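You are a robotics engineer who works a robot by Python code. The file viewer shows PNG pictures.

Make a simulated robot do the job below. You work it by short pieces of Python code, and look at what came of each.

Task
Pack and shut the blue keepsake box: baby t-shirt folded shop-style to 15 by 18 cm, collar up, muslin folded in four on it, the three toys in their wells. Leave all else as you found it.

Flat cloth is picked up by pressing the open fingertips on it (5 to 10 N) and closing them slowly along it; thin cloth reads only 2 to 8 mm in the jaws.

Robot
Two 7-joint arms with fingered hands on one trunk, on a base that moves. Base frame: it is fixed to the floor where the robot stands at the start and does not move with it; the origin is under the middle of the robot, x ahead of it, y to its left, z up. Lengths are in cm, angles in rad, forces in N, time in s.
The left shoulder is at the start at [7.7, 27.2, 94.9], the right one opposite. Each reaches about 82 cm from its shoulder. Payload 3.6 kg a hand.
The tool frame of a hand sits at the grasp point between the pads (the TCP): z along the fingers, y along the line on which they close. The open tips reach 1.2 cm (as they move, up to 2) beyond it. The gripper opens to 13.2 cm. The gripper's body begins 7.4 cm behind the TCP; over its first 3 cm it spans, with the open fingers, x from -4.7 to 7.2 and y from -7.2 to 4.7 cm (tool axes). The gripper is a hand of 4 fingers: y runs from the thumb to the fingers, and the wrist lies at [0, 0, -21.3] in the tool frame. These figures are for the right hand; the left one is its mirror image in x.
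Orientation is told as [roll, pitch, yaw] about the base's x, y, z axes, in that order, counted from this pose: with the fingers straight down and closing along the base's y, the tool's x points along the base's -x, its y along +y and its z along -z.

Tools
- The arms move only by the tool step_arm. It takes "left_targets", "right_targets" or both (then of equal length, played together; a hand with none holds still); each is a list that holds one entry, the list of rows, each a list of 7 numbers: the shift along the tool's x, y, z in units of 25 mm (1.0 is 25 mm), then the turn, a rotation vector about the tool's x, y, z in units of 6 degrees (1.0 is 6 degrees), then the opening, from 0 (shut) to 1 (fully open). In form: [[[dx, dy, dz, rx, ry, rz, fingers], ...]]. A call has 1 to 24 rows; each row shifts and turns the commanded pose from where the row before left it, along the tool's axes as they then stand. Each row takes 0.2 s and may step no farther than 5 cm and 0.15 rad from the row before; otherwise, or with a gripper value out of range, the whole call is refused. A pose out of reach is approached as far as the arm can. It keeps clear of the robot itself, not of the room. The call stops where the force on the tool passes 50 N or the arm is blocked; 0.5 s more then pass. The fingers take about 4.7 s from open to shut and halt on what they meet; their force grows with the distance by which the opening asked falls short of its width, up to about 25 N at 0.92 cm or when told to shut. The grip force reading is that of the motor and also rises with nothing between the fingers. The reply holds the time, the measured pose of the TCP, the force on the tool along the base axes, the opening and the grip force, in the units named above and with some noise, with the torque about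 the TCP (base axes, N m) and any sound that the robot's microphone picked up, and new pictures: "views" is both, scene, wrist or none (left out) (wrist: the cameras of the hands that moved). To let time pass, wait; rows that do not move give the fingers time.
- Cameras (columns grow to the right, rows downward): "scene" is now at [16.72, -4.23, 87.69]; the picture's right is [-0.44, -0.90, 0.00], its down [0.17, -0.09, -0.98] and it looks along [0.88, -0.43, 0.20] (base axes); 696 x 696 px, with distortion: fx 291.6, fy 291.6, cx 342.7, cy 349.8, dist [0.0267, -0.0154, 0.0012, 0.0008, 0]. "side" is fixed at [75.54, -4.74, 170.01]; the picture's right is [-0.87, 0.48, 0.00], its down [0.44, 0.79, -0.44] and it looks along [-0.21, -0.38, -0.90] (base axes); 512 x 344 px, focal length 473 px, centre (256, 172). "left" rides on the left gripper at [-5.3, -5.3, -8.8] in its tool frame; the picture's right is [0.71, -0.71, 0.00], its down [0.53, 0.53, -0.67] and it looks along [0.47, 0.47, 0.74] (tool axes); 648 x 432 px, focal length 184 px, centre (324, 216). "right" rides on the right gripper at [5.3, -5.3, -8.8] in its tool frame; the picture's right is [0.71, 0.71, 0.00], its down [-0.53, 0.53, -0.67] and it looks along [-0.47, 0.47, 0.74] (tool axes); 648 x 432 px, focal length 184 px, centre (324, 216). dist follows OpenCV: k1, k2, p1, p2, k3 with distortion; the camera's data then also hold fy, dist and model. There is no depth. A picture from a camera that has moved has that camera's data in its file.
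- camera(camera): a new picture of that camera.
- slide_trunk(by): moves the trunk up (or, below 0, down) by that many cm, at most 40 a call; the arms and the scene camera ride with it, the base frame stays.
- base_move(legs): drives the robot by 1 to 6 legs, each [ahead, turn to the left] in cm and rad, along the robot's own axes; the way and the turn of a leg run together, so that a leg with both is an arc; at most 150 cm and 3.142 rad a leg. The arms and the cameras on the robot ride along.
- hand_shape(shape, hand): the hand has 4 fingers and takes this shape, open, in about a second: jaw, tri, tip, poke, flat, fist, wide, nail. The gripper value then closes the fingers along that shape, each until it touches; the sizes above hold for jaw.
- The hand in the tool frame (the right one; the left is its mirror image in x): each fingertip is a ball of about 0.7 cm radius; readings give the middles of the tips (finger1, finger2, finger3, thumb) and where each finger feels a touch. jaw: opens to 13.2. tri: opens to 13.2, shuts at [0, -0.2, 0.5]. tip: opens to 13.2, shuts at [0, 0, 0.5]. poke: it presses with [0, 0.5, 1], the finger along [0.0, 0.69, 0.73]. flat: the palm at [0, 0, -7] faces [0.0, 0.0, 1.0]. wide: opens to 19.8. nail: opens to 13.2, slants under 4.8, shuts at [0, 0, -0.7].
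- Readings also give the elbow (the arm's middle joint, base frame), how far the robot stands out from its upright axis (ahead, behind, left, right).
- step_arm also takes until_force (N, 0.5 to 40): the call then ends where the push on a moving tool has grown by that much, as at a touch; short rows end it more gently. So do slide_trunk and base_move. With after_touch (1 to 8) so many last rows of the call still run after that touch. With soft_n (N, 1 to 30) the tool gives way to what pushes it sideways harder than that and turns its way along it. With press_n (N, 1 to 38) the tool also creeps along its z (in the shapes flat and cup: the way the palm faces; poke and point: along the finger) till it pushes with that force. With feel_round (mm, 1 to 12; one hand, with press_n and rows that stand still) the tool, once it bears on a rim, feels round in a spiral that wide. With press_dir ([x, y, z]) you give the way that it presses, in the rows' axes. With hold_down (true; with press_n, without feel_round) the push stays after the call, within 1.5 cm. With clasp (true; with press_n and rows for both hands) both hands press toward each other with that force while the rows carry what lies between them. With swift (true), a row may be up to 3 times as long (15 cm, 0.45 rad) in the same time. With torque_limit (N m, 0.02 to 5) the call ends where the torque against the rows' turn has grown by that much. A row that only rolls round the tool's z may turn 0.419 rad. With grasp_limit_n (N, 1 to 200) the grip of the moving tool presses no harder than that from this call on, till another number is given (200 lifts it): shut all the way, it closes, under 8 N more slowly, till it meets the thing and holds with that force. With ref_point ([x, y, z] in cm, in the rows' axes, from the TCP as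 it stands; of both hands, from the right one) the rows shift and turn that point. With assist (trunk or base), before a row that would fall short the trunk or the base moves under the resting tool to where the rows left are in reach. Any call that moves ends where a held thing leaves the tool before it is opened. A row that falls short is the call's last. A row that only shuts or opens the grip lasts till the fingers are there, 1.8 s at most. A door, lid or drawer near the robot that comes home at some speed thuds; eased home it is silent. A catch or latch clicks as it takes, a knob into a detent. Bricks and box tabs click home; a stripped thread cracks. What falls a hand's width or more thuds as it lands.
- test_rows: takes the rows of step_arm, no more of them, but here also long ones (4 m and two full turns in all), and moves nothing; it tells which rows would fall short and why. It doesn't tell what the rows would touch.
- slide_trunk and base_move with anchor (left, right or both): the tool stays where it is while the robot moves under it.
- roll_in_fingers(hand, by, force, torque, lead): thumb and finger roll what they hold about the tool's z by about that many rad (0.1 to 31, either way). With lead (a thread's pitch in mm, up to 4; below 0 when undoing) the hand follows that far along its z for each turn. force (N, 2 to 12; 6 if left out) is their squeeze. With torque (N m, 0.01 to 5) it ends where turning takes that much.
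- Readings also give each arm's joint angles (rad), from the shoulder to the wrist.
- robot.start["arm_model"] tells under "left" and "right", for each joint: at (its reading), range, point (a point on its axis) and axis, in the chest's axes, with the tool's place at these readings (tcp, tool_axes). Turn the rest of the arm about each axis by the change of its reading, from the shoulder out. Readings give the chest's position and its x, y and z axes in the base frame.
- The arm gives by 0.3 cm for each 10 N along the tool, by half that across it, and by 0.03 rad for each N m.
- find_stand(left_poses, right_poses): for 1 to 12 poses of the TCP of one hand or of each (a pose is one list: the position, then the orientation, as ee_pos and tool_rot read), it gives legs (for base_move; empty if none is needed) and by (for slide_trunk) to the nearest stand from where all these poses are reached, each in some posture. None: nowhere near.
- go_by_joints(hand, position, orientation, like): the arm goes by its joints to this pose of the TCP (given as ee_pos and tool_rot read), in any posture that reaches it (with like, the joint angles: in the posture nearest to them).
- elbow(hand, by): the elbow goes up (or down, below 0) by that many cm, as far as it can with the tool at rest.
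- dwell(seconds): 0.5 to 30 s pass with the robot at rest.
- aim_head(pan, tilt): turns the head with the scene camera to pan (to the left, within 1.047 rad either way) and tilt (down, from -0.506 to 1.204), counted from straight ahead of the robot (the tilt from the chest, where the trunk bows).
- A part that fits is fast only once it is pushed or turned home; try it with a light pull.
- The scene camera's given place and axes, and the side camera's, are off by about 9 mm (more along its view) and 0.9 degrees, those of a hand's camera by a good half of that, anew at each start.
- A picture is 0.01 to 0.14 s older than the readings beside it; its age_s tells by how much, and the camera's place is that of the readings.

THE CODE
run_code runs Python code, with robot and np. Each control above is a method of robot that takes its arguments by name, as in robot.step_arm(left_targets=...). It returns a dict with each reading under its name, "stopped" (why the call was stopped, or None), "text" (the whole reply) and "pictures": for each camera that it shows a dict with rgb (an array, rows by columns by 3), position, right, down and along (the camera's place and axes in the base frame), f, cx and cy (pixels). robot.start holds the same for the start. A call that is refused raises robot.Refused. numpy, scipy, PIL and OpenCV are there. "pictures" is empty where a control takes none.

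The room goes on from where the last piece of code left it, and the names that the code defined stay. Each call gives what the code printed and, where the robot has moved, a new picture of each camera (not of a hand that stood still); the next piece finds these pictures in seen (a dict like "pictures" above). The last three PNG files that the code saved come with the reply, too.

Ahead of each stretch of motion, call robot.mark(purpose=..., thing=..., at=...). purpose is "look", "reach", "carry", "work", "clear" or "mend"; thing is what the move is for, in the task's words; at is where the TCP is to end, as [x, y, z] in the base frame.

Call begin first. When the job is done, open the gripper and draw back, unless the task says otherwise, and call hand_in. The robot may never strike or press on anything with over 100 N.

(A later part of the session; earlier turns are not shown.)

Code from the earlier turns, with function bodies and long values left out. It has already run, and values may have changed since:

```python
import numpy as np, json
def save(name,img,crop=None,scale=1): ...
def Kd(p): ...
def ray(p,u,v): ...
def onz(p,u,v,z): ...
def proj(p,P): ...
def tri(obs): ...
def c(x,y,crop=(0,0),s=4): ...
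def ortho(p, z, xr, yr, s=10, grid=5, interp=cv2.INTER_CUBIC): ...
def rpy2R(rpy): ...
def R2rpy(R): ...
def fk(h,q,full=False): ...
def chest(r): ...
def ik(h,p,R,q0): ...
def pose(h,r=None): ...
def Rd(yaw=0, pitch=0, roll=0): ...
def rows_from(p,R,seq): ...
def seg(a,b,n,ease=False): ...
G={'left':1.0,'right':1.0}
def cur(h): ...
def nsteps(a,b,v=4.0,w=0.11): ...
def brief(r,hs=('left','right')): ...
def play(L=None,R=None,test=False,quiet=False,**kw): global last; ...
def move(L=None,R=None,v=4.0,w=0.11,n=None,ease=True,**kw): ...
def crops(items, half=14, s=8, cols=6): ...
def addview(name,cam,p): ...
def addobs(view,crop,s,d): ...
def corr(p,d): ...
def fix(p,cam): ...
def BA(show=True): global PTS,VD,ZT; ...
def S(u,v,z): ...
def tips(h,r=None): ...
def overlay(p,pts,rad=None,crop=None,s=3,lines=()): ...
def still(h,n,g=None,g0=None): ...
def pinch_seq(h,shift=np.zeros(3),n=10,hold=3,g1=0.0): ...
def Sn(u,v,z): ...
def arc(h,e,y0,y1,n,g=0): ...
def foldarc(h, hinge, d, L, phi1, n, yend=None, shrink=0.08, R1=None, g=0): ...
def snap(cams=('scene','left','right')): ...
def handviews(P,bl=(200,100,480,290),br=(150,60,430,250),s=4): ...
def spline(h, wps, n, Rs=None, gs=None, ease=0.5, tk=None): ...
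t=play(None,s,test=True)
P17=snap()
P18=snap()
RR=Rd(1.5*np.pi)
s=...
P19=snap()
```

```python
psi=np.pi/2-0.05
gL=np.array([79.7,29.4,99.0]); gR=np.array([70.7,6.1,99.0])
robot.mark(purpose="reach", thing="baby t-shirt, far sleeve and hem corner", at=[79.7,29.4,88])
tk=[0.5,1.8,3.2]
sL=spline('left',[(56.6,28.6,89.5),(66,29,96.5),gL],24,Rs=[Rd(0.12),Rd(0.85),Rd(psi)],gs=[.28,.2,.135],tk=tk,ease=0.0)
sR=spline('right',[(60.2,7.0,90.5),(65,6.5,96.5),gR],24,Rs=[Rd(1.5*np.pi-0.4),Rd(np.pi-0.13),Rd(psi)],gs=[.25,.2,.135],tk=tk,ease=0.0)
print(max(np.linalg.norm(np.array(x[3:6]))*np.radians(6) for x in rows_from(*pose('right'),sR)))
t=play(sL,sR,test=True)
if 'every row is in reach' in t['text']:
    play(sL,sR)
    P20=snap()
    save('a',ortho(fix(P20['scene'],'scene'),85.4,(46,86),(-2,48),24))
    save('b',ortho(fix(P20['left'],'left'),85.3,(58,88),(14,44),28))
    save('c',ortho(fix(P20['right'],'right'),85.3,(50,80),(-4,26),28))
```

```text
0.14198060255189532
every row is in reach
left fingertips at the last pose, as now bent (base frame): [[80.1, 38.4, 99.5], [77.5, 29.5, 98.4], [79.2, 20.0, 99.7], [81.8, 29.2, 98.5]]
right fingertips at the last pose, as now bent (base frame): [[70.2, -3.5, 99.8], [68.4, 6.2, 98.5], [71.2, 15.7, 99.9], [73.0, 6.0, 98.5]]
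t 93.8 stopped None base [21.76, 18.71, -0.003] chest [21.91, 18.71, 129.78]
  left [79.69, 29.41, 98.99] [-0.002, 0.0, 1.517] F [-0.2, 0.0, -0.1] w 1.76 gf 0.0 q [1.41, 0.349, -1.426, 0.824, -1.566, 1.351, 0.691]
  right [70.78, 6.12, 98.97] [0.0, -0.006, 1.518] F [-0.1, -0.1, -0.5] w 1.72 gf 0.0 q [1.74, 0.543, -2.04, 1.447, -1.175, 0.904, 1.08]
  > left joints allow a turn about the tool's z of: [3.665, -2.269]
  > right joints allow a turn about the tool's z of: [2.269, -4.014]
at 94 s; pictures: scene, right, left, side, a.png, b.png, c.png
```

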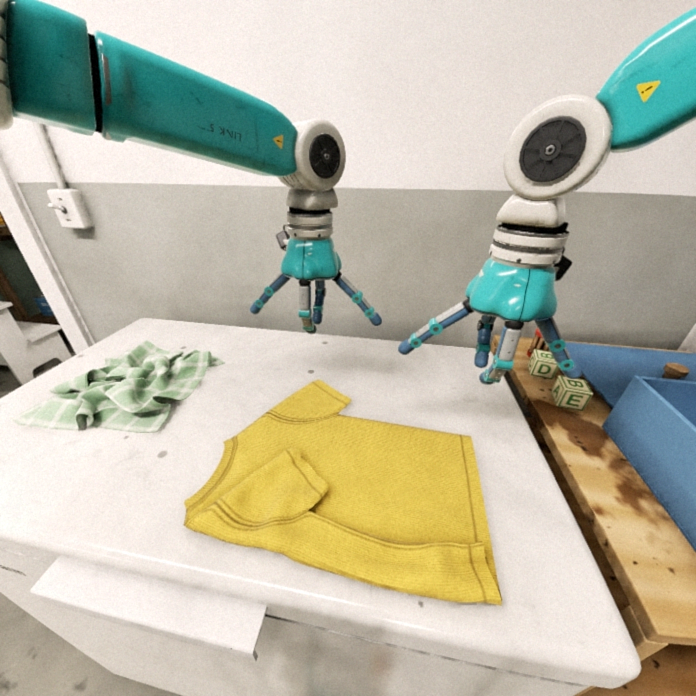

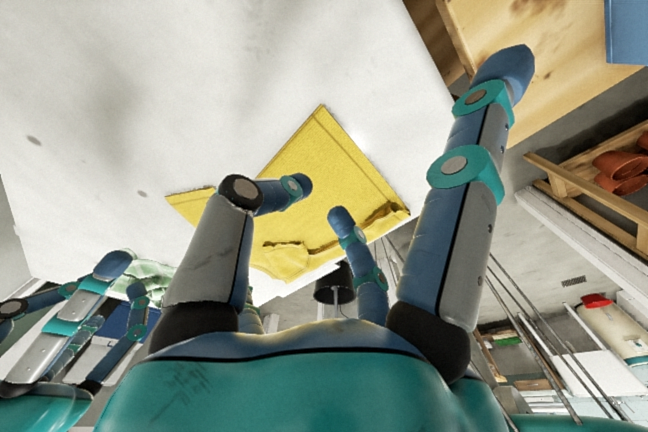

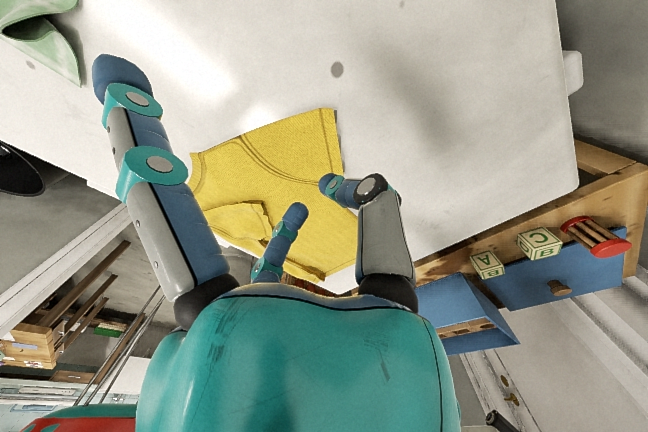

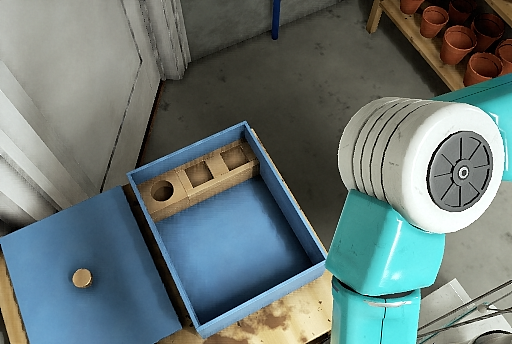

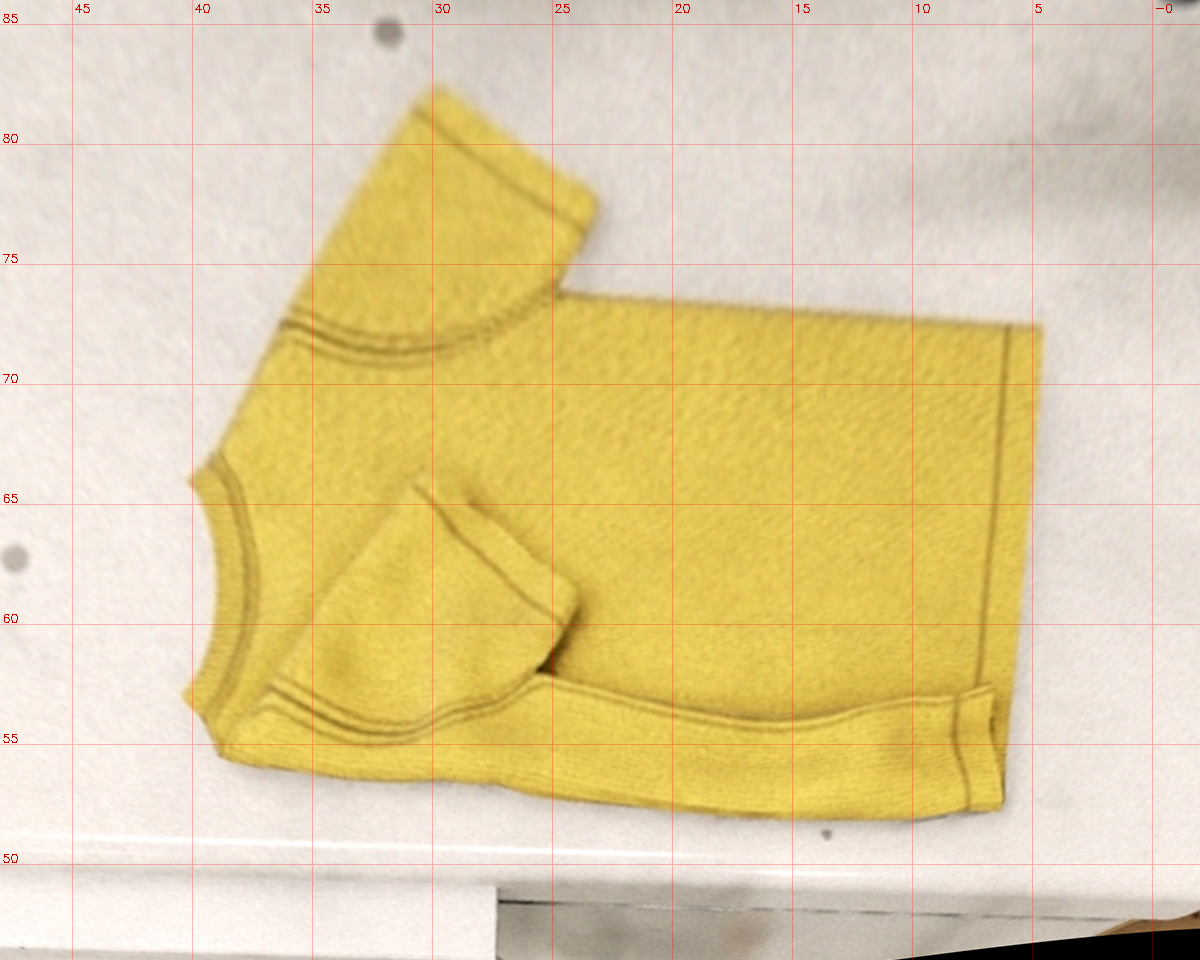

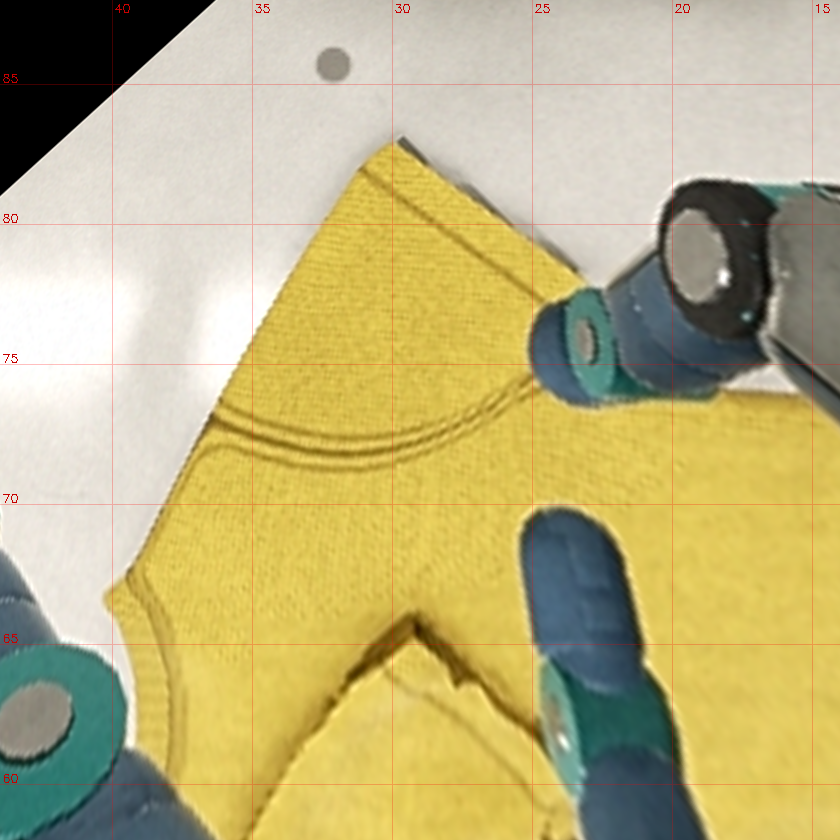

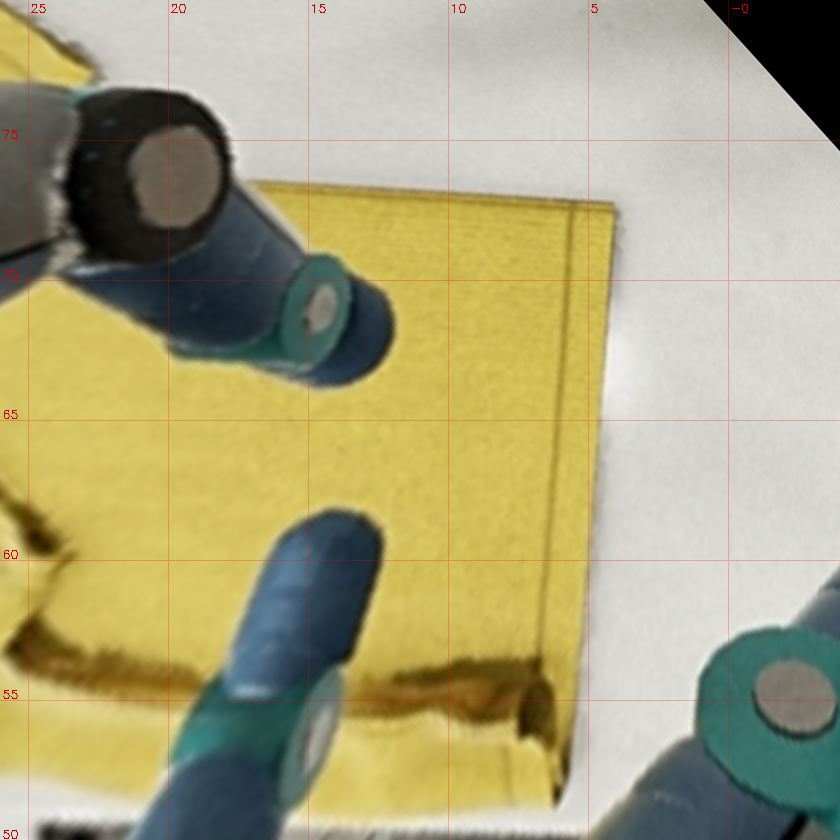

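```python
last=robot.slide_trunk(by=-10); brief(last)
move((np.array([80.35,29.75,86.7]),Rd(psi),0.135),(np.array([70.9,5.75,86.5]),Rd(psi),0.135),n=4)
play(still('left',6),still('right',6),press_n=6)
P21=snap()
save('c',handviews(P21,bl=(200,100,480,290),br=(200,100,480,290)))
```

```text
t 95.6 stopped None base [21.76, 18.71, -0.003] chest [22.13, 18.68, 119.78]
  left [79.67, 29.32, 89.07] [-0.004, 0.0, 1.517] F [0.0, 0.0, 0.0] w 1.84 gf 0.0 q [1.436, 0.365, -1.461, 0.852, -1.534, 1.335, 0.707]
  right [70.77, 6.06, 89.11] [-0.002, -0.006, 1.52] F [-0.2, 0.0, -0.2] w 1.72 gf 0.0 q [1.63, 0.604, -1.843, 1.468, -1.36, 1.042, 1.145]
t 96.9 stopped None base [21.76, 18.71, -0.003] chest [22.17, 18.67, 119.77]
  left [80.33, 29.72, 86.56] [0.0, 0.0, 1.524] F [0.0, 0.1, 0.0] w 1.84 gf 0.1 q [1.401, 0.309, -1.468, 0.733, -1.539, 1.306, 0.646]
  right [70.95, 5.77, 86.34] [0.0, 0.003, 1.521] F [0.0, -0.1, -0.3] w 1.72 gf 0.0 q [1.585, 0.569, -1.862, 1.421, -1.388, 1.014, 1.138]
  > left joints allow a turn about the tool's z of: [3.491, -2.269]
  > right joints allow a turn about the tool's z of: [1.92, -4.014]
t 98.6 stopped None base [21.76, 18.71, -0.003] chest [22.03, 18.65, 119.79]
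  left [80.44, 29.74, 86.22] [-0.005, 0.0, 1.526] F [0.2, 0.2, 6.2] w 1.76 gf 0.2 q [1.396, 0.297, -1.468, 0.707, -1.541, 1.297, 0.634]
  right [70.91, 5.81, 86.02] [-0.003, 0.002, 1.52] F [-1.0, -0.8, 7.2] w 1.82 gf 0.0 q [1.578, 0.564, -1.864, 1.414, -1.391, 1.009, 1.136]
  > left_mean force: [0.06, 0.17, 4.66]
  > right_mean force: [-0.29, -0.46, 4.3]
  > left joints allow a turn about the tool's z of: [3.491, -2.269]
  > right joints allow a turn about the tool's z of: [1.92, -4.014]
at 99 s; pictures: scene, right, left, side, c.png
```

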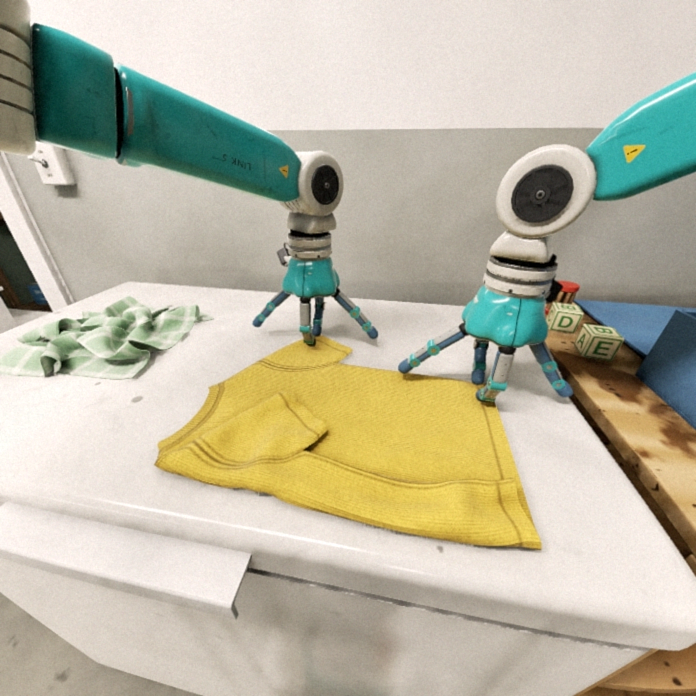

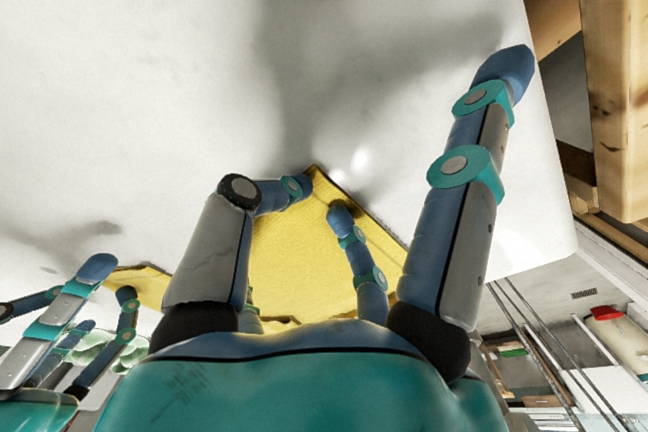

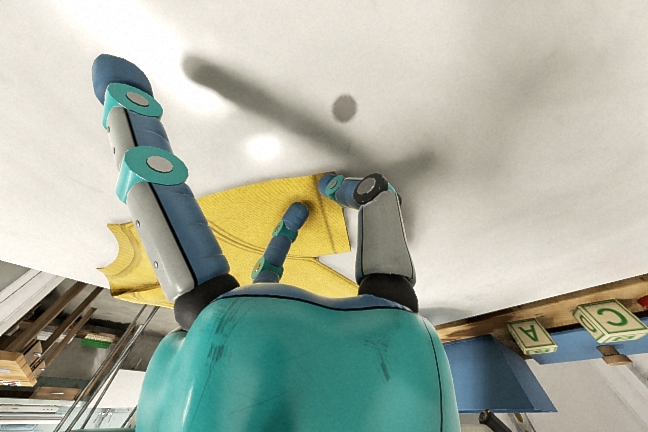

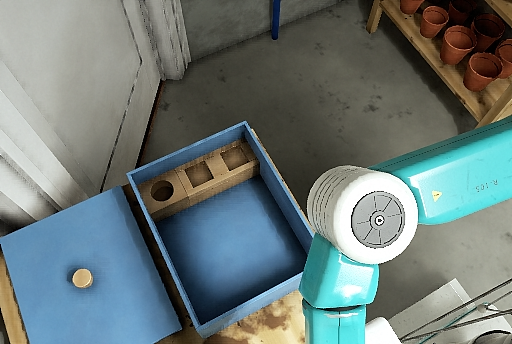

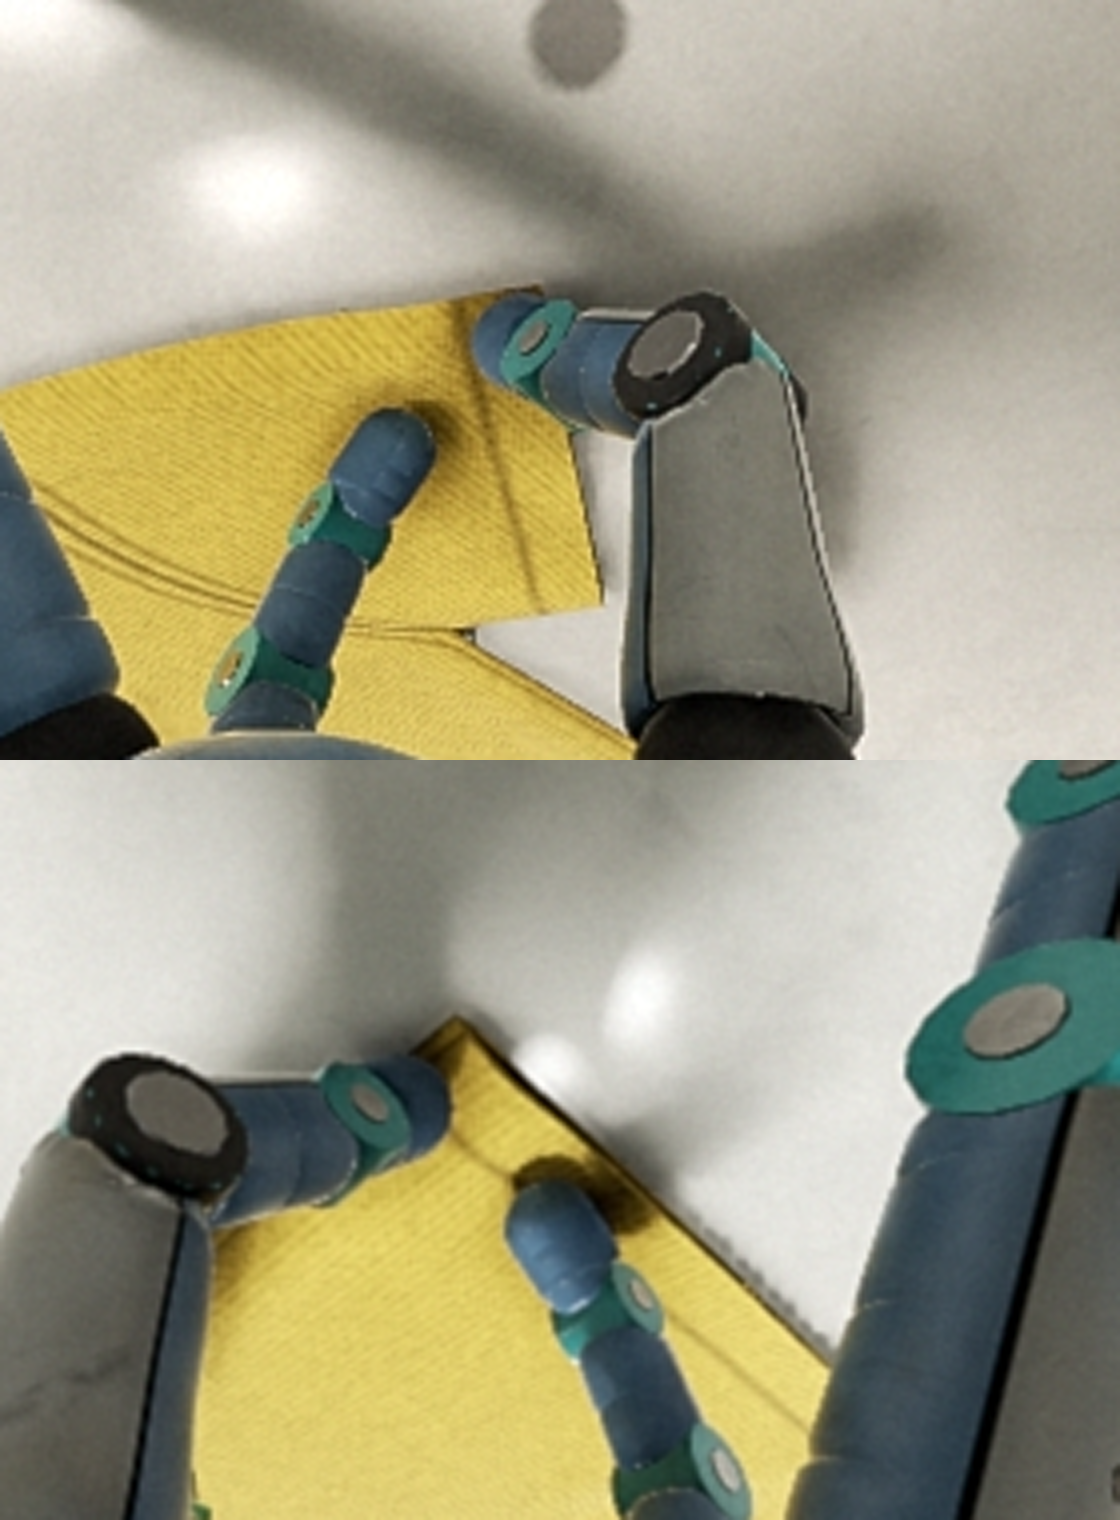

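```python
robot.mark(purpose="work", thing="baby t-shirt, pinch the far side", at=pose('left')[0].tolist())
dd=np.array([-0.999,0.05,0])
play(pinch_seq('left',0.85*dd,n=7),pinch_seq('right',0.85*dd,n=7),press_n=6,grasp_limit_n=12)
P22=snap()
save('c',handviews(P22,bl=(240,130,420,250),br=(240,130,420,250),s=6))
```

```text
t 101.0 stopped None base [21.76, 18.71, -0.003] chest [22.1, 18.67, 119.78]
  left [79.61, 29.77, 85.87] [-0.005, 0.002, 1.526] F [1.3, -0.2, 6.2] w 1.0 gf 12.3 q [1.388, 0.335, -1.477, 0.798, -1.552, 1.285, 0.686]
  right [70.14, 5.85, 85.74] [0.0, 0.0, 1.519] F [1.2, 0.2, 4.9] w 1.26 gf 12.2 q [1.58, 0.572, -1.871, 1.45, -1.405, 0.997, 1.168]
  > left_mean force: [1.25, -0.02, 6.69]
  > right_mean force: [1.34, 0.1, 6.01]
  > left joints allow a turn about the tool's z of: [3.665, -2.269]
  > right joints allow a turn about the tool's z of: [2.269, -4.189]
at 101 s; pictures: scene, right, left, side, c.png
```

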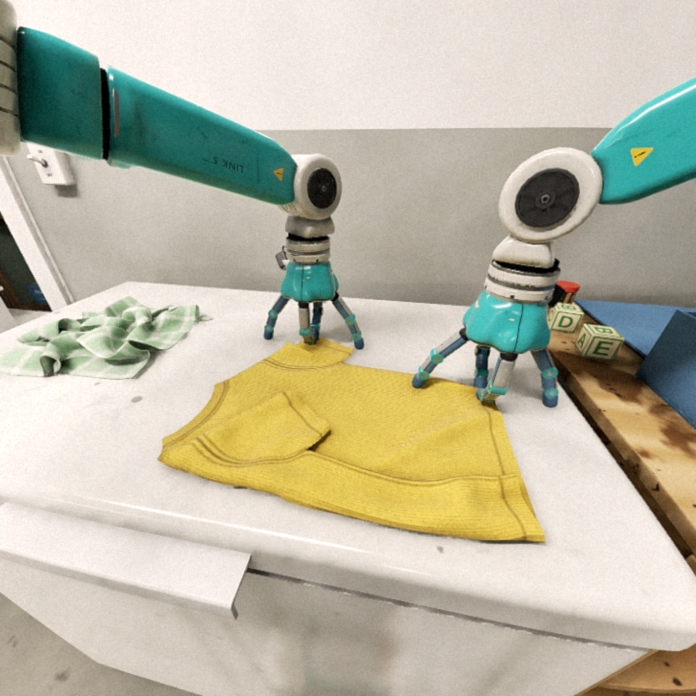

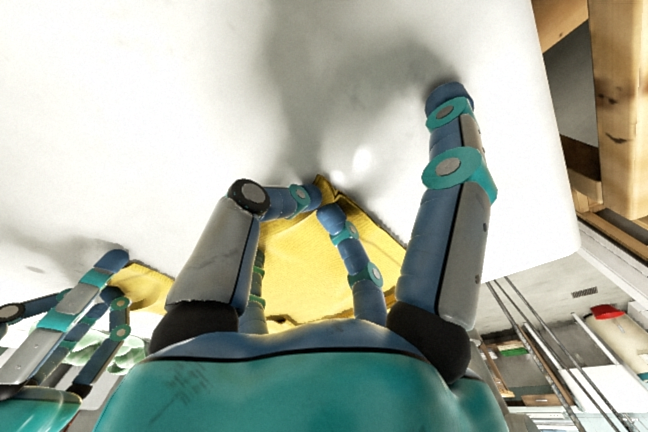

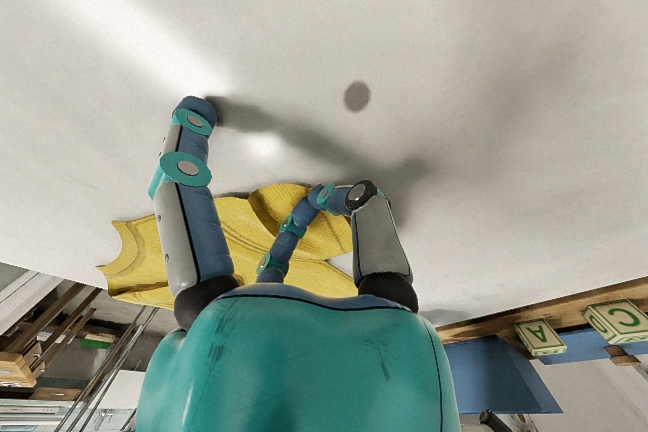

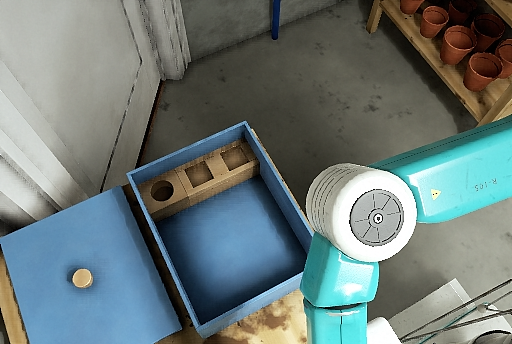

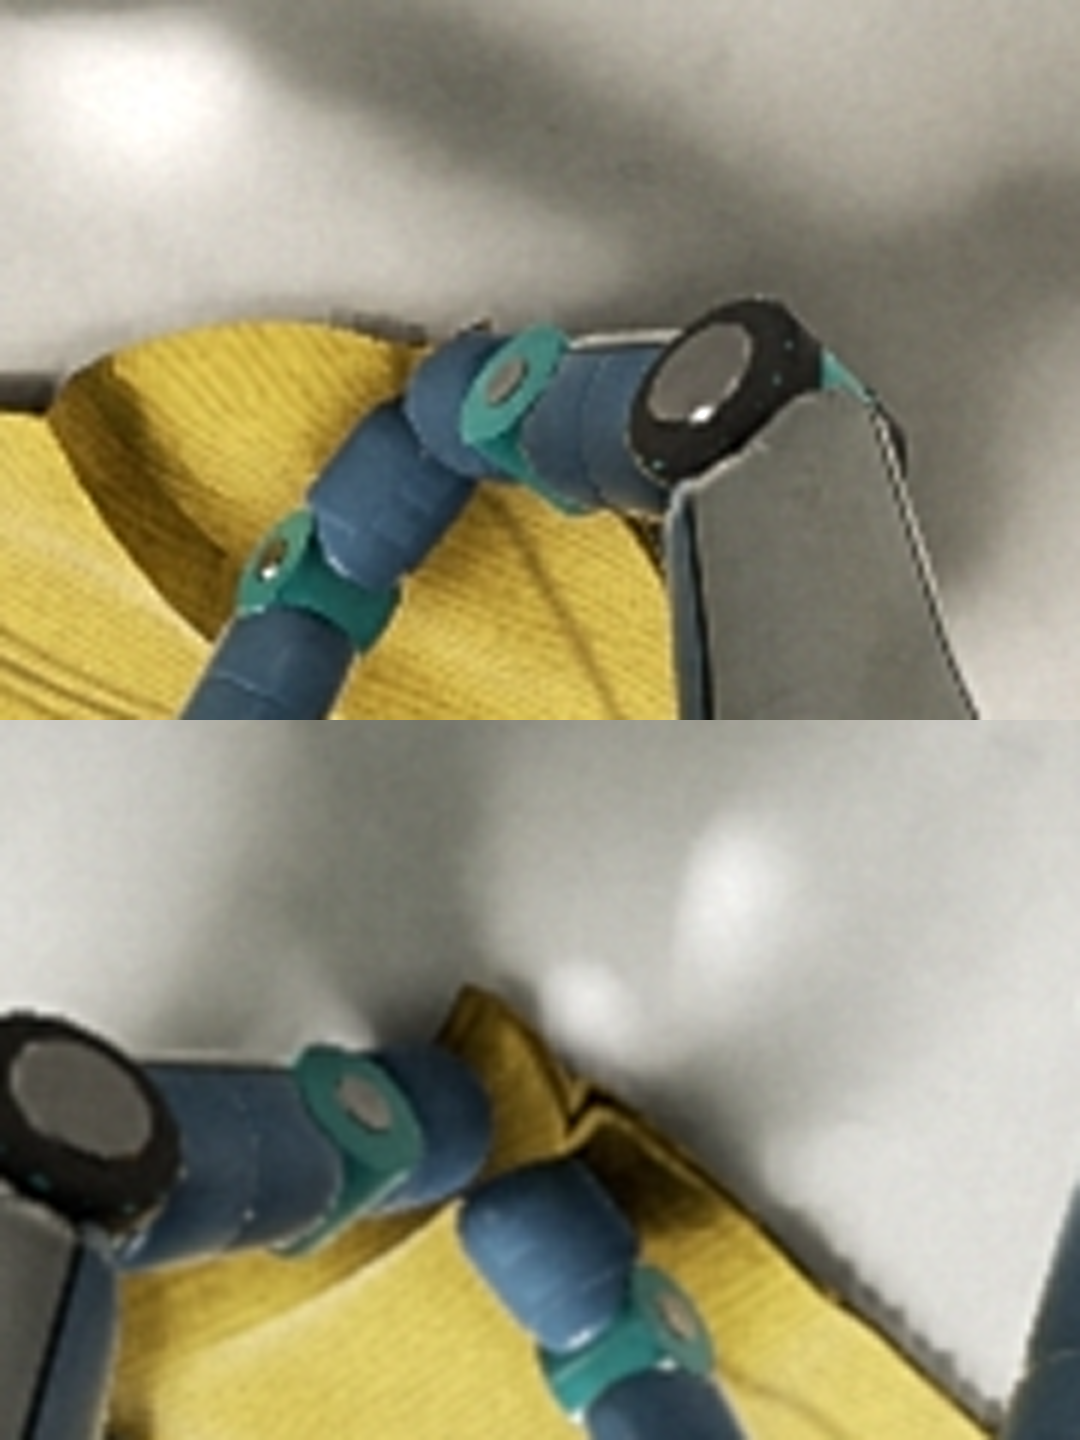

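```python
robot.mark(purpose="work", thing="baby t-shirt, fold the far side in", at=[79.6,29.7,88.6])
sL=spline('left',[(79.7,29.75,88.6)],5); sR=spline('right',[(70.1,5.85,87.6)],5)
play(sL,sR)
P23=snap()
save('a',ortho(fix(P23['scene'],'scene'),85.4,(46,86),(-2,48),24))
save('c',handviews(P23,bl=(240,130,420,250),br=(240,130,420,250),s=6))
```

```text
t 102.1 stopped stopped in row 4 (left hand): the held thing left the tool; the commanded pose is now the measured one base [21.76, 18.71, -0.003] chest [22.16, 18.67, 119.79]
  left [79.65, 29.82, 87.68] [-0.002, 0.0, 1.524] F [0.0, -0.3, -0.2] w 0.0 gf 2.9 q [1.414, 0.363, -1.47, 0.841, -1.541, 1.314, 0.705]
  right [70.01, 5.79, 86.93] [0.004, 0.004, 1.52] F [-0.1, 0.0, -0.5] w 1.12 gf 12.1 q [1.599, 0.59, -1.862, 1.475, -1.395, 1.016, 1.171]
  > left joints allow a turn about the tool's z of: [3.665, -2.269]
  > right joints allow a turn about the tool's z of: [2.269, -4.189]
  > stopped in row 4 (left hand): the held thing left the tool; the commanded pose is now the measured one
at 102 s; pictures: scene, right, left, side, a.png, c.png
```

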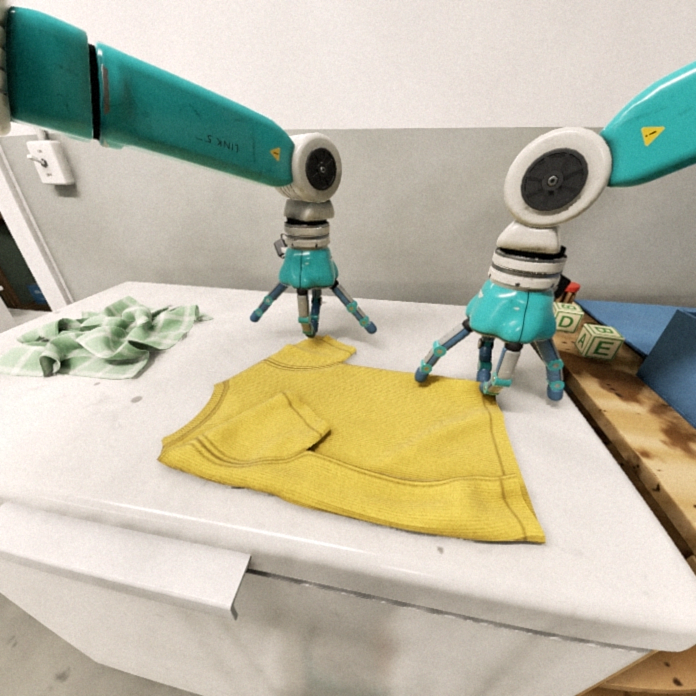

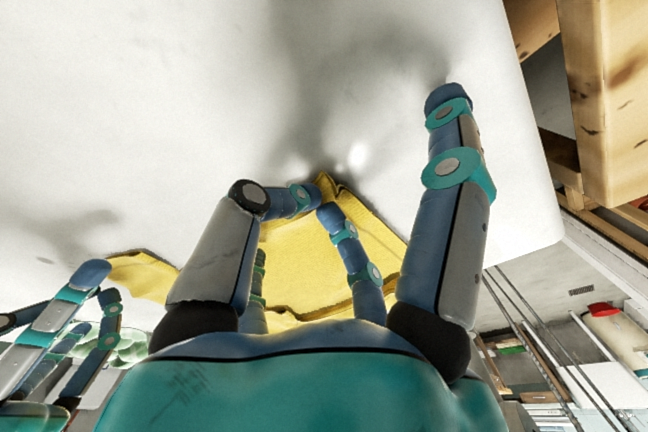

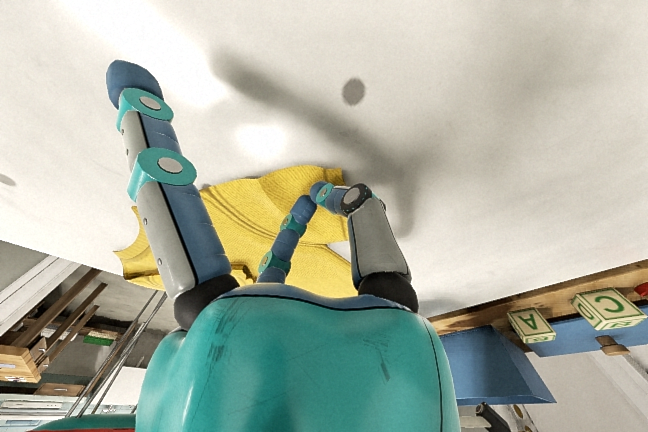

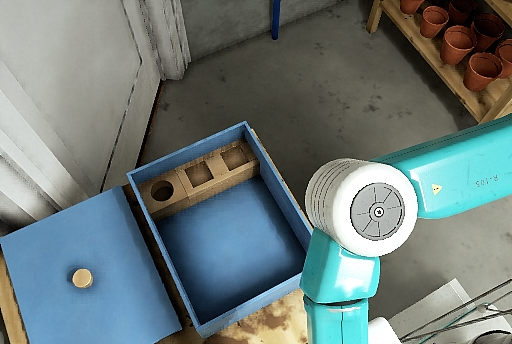

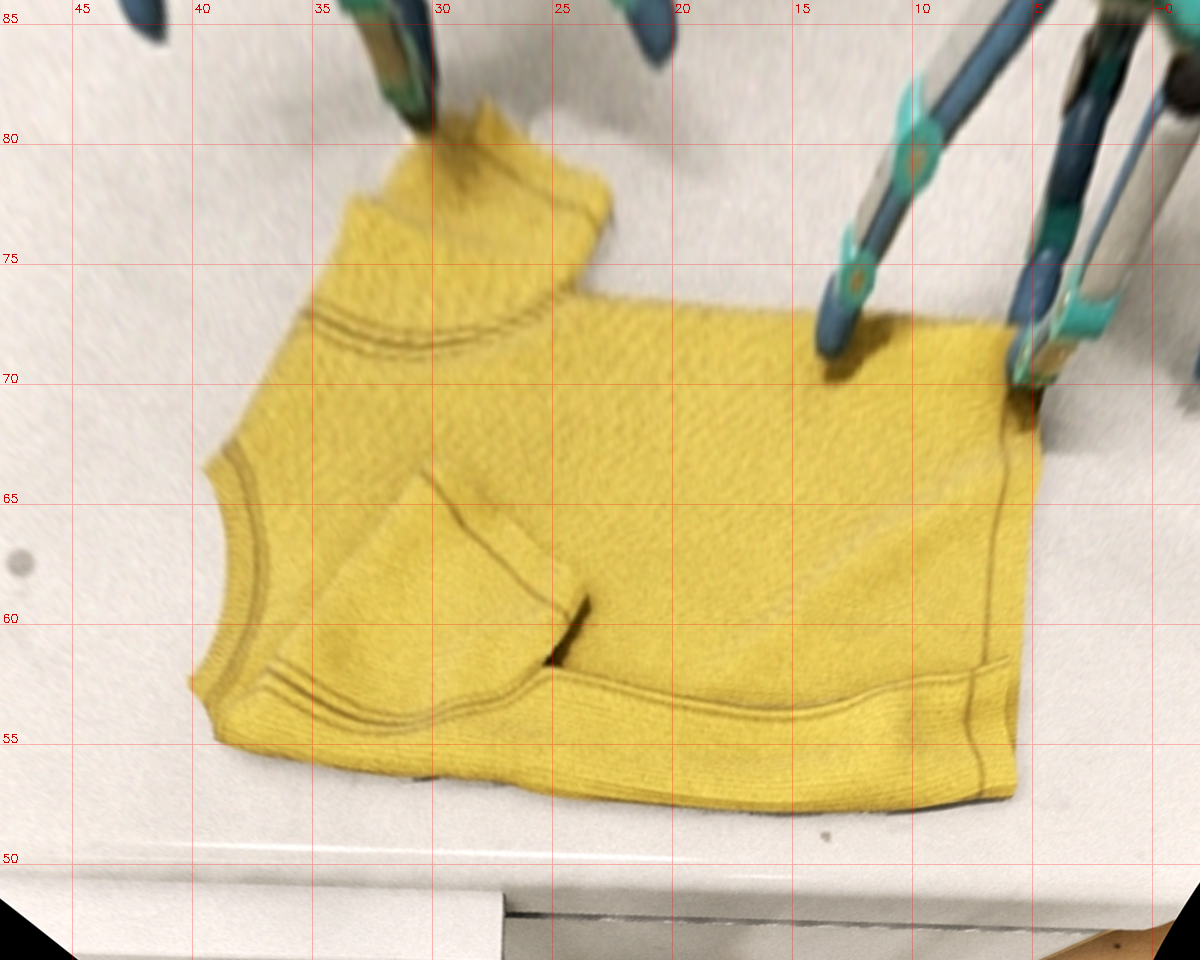

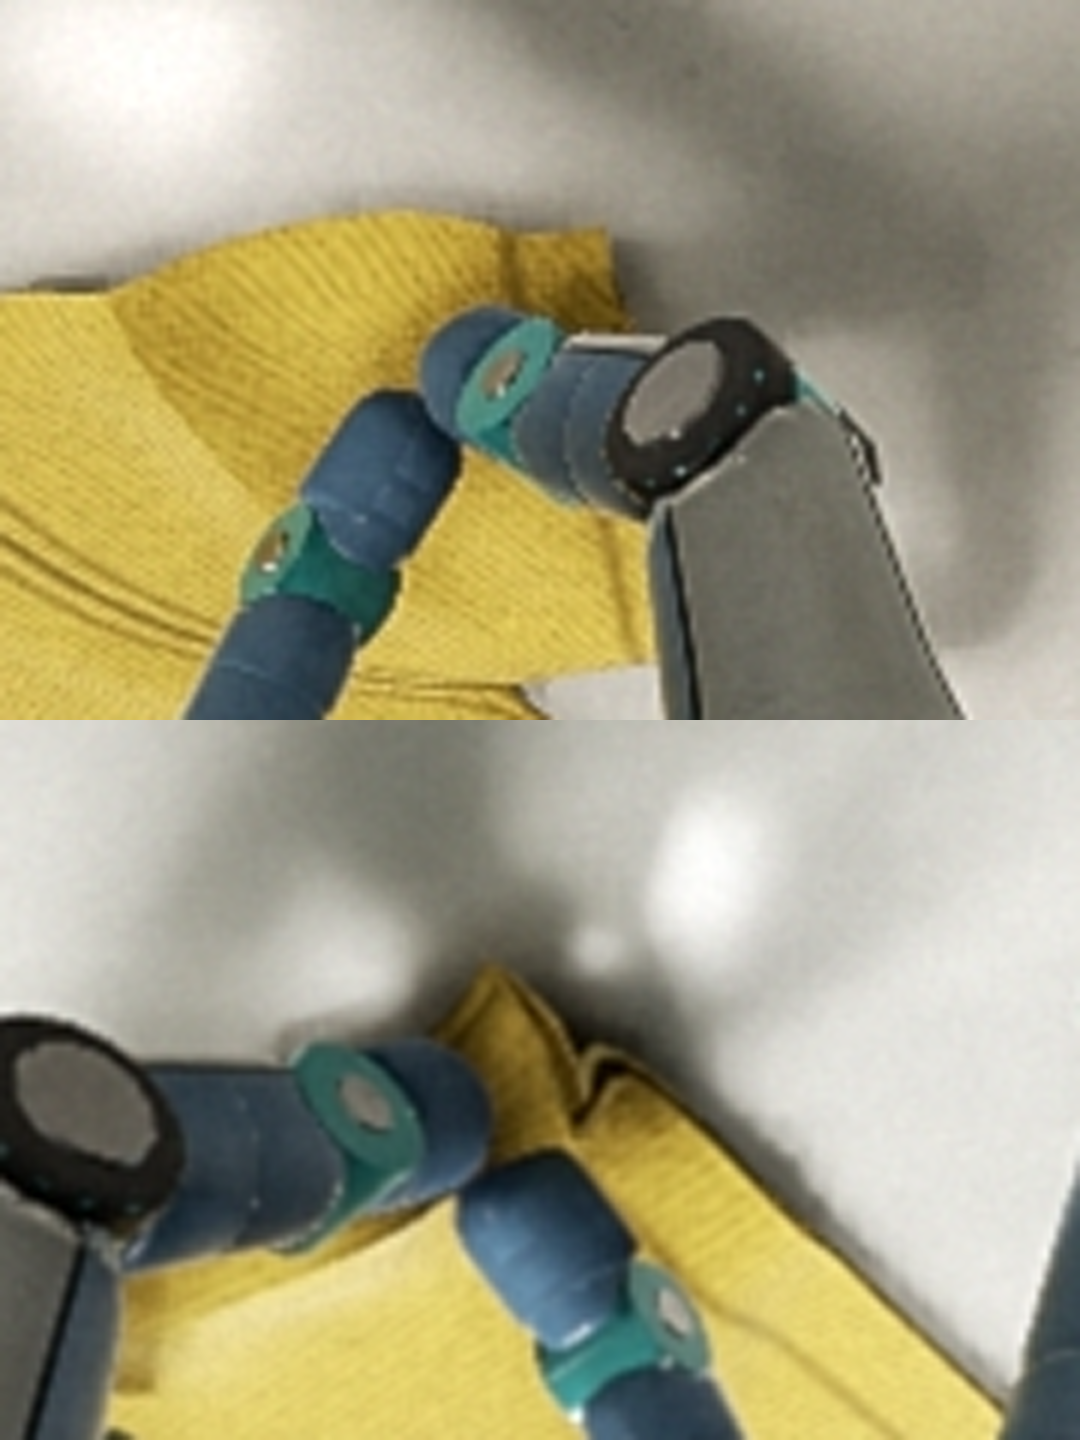

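```python
lf=fix(P23['left'],'left')
for n,(x,y) in dict(tip=(608,228),stitch=(510,232),under=(650,662)).items(): print(n,onz(lf,*c(x,y,(240,130),6),85.3))
save('b',ortho(lf,85.3,(68,88),(18,40),40,2))
```

```text
tip [82.05 29.41 85.3 ]
stitch [81.22 30.24 85.3 ]
under [76.99 23.1  85.3 ]
at 102 s; pictures: b.png
```

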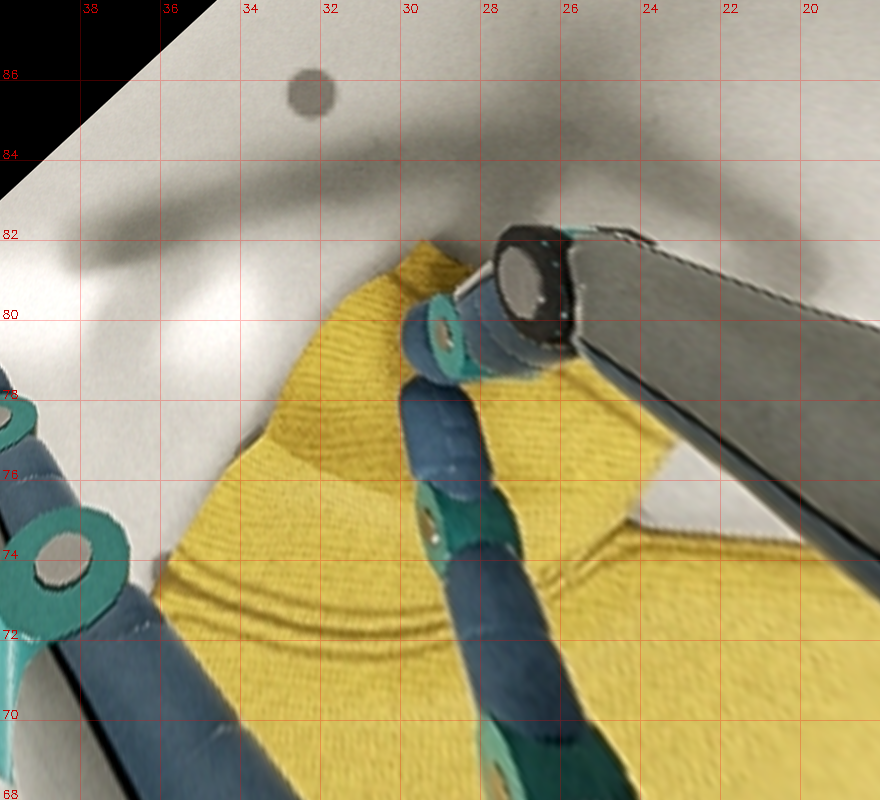

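```python
robot.mark(purpose="mend", thing="baby t-shirt, pinch the far sleeve again", at=[78.6,29.2,86.2])
G['left']=0.0
s=spline('left',[(79.1,29.5,88.3),(78.6,29.2,88.0),(78.6,29.2,86.5)],9,Rs=[Rd(psi)]*3,gs=[.15,.22,.22],tk=[1,2,3],ease=0.1)
play(s,None)
play(still('left',5),None,press_n=7)
play(pinch_seq('left',-0.4*dd,n=9),None,press_n=7,grasp_limit_n=12)
P24=snap()
save('c',handviews(P24,bl=(240,130,420,250),br=(240,130,420,250),s=6))
```

```text
t 104.4 stopped None base [21.76, 18.71, -0.003] chest [22.16, 18.67, 119.79]
  left [78.55, 29.13, 86.48] [0.0, 0.0, 1.524] F [-0.1, 0.0, 0.0] w 3.0 gf 0.0 q [1.396, 0.365, -1.482, 0.89, -1.557, 1.293, 0.75]
  > left joints allow a turn about the tool's z of: [3.665, -2.269]
t 105.8 stopped None base [21.76, 18.71, -0.003] chest [22.1, 18.68, 119.78]
  left [78.65, 29.19, 86.21] [-0.004, 0.0, 1.525] F [-0.5, 0.8, 7.0] w 2.88 gf 0.1 q [1.393, 0.36, -1.482, 0.878, -1.56, 1.286, 0.745]
  > left_mean force: [-0.16, 0.36, 4.83]
  > right_mean force: [-0.09, -0.25, -0.4]
  > left joints allow a turn about the tool's z of: [3.665, -2.269]
t 109.4 stopped None base [21.76, 18.71, -0.003] chest [22.08, 18.68, 119.78]
  left [78.95, 29.09, 85.84] [-0.002, 0.002, 1.525] F [-1.6, 0.8, 7.3] w 1.4 gf 12.1 q [1.389, 0.337, -1.48, 0.834, -1.555, 1.286, 0.719]
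  > left_mean force: [-1.58, 0.66, 7.26]
  > right_mean force: [-0.15, -0.27, -0.45]
  > left joints allow a turn about the tool's z of: [3.665, -2.269]
at 109 s; pictures: scene, left, side, c.png
```

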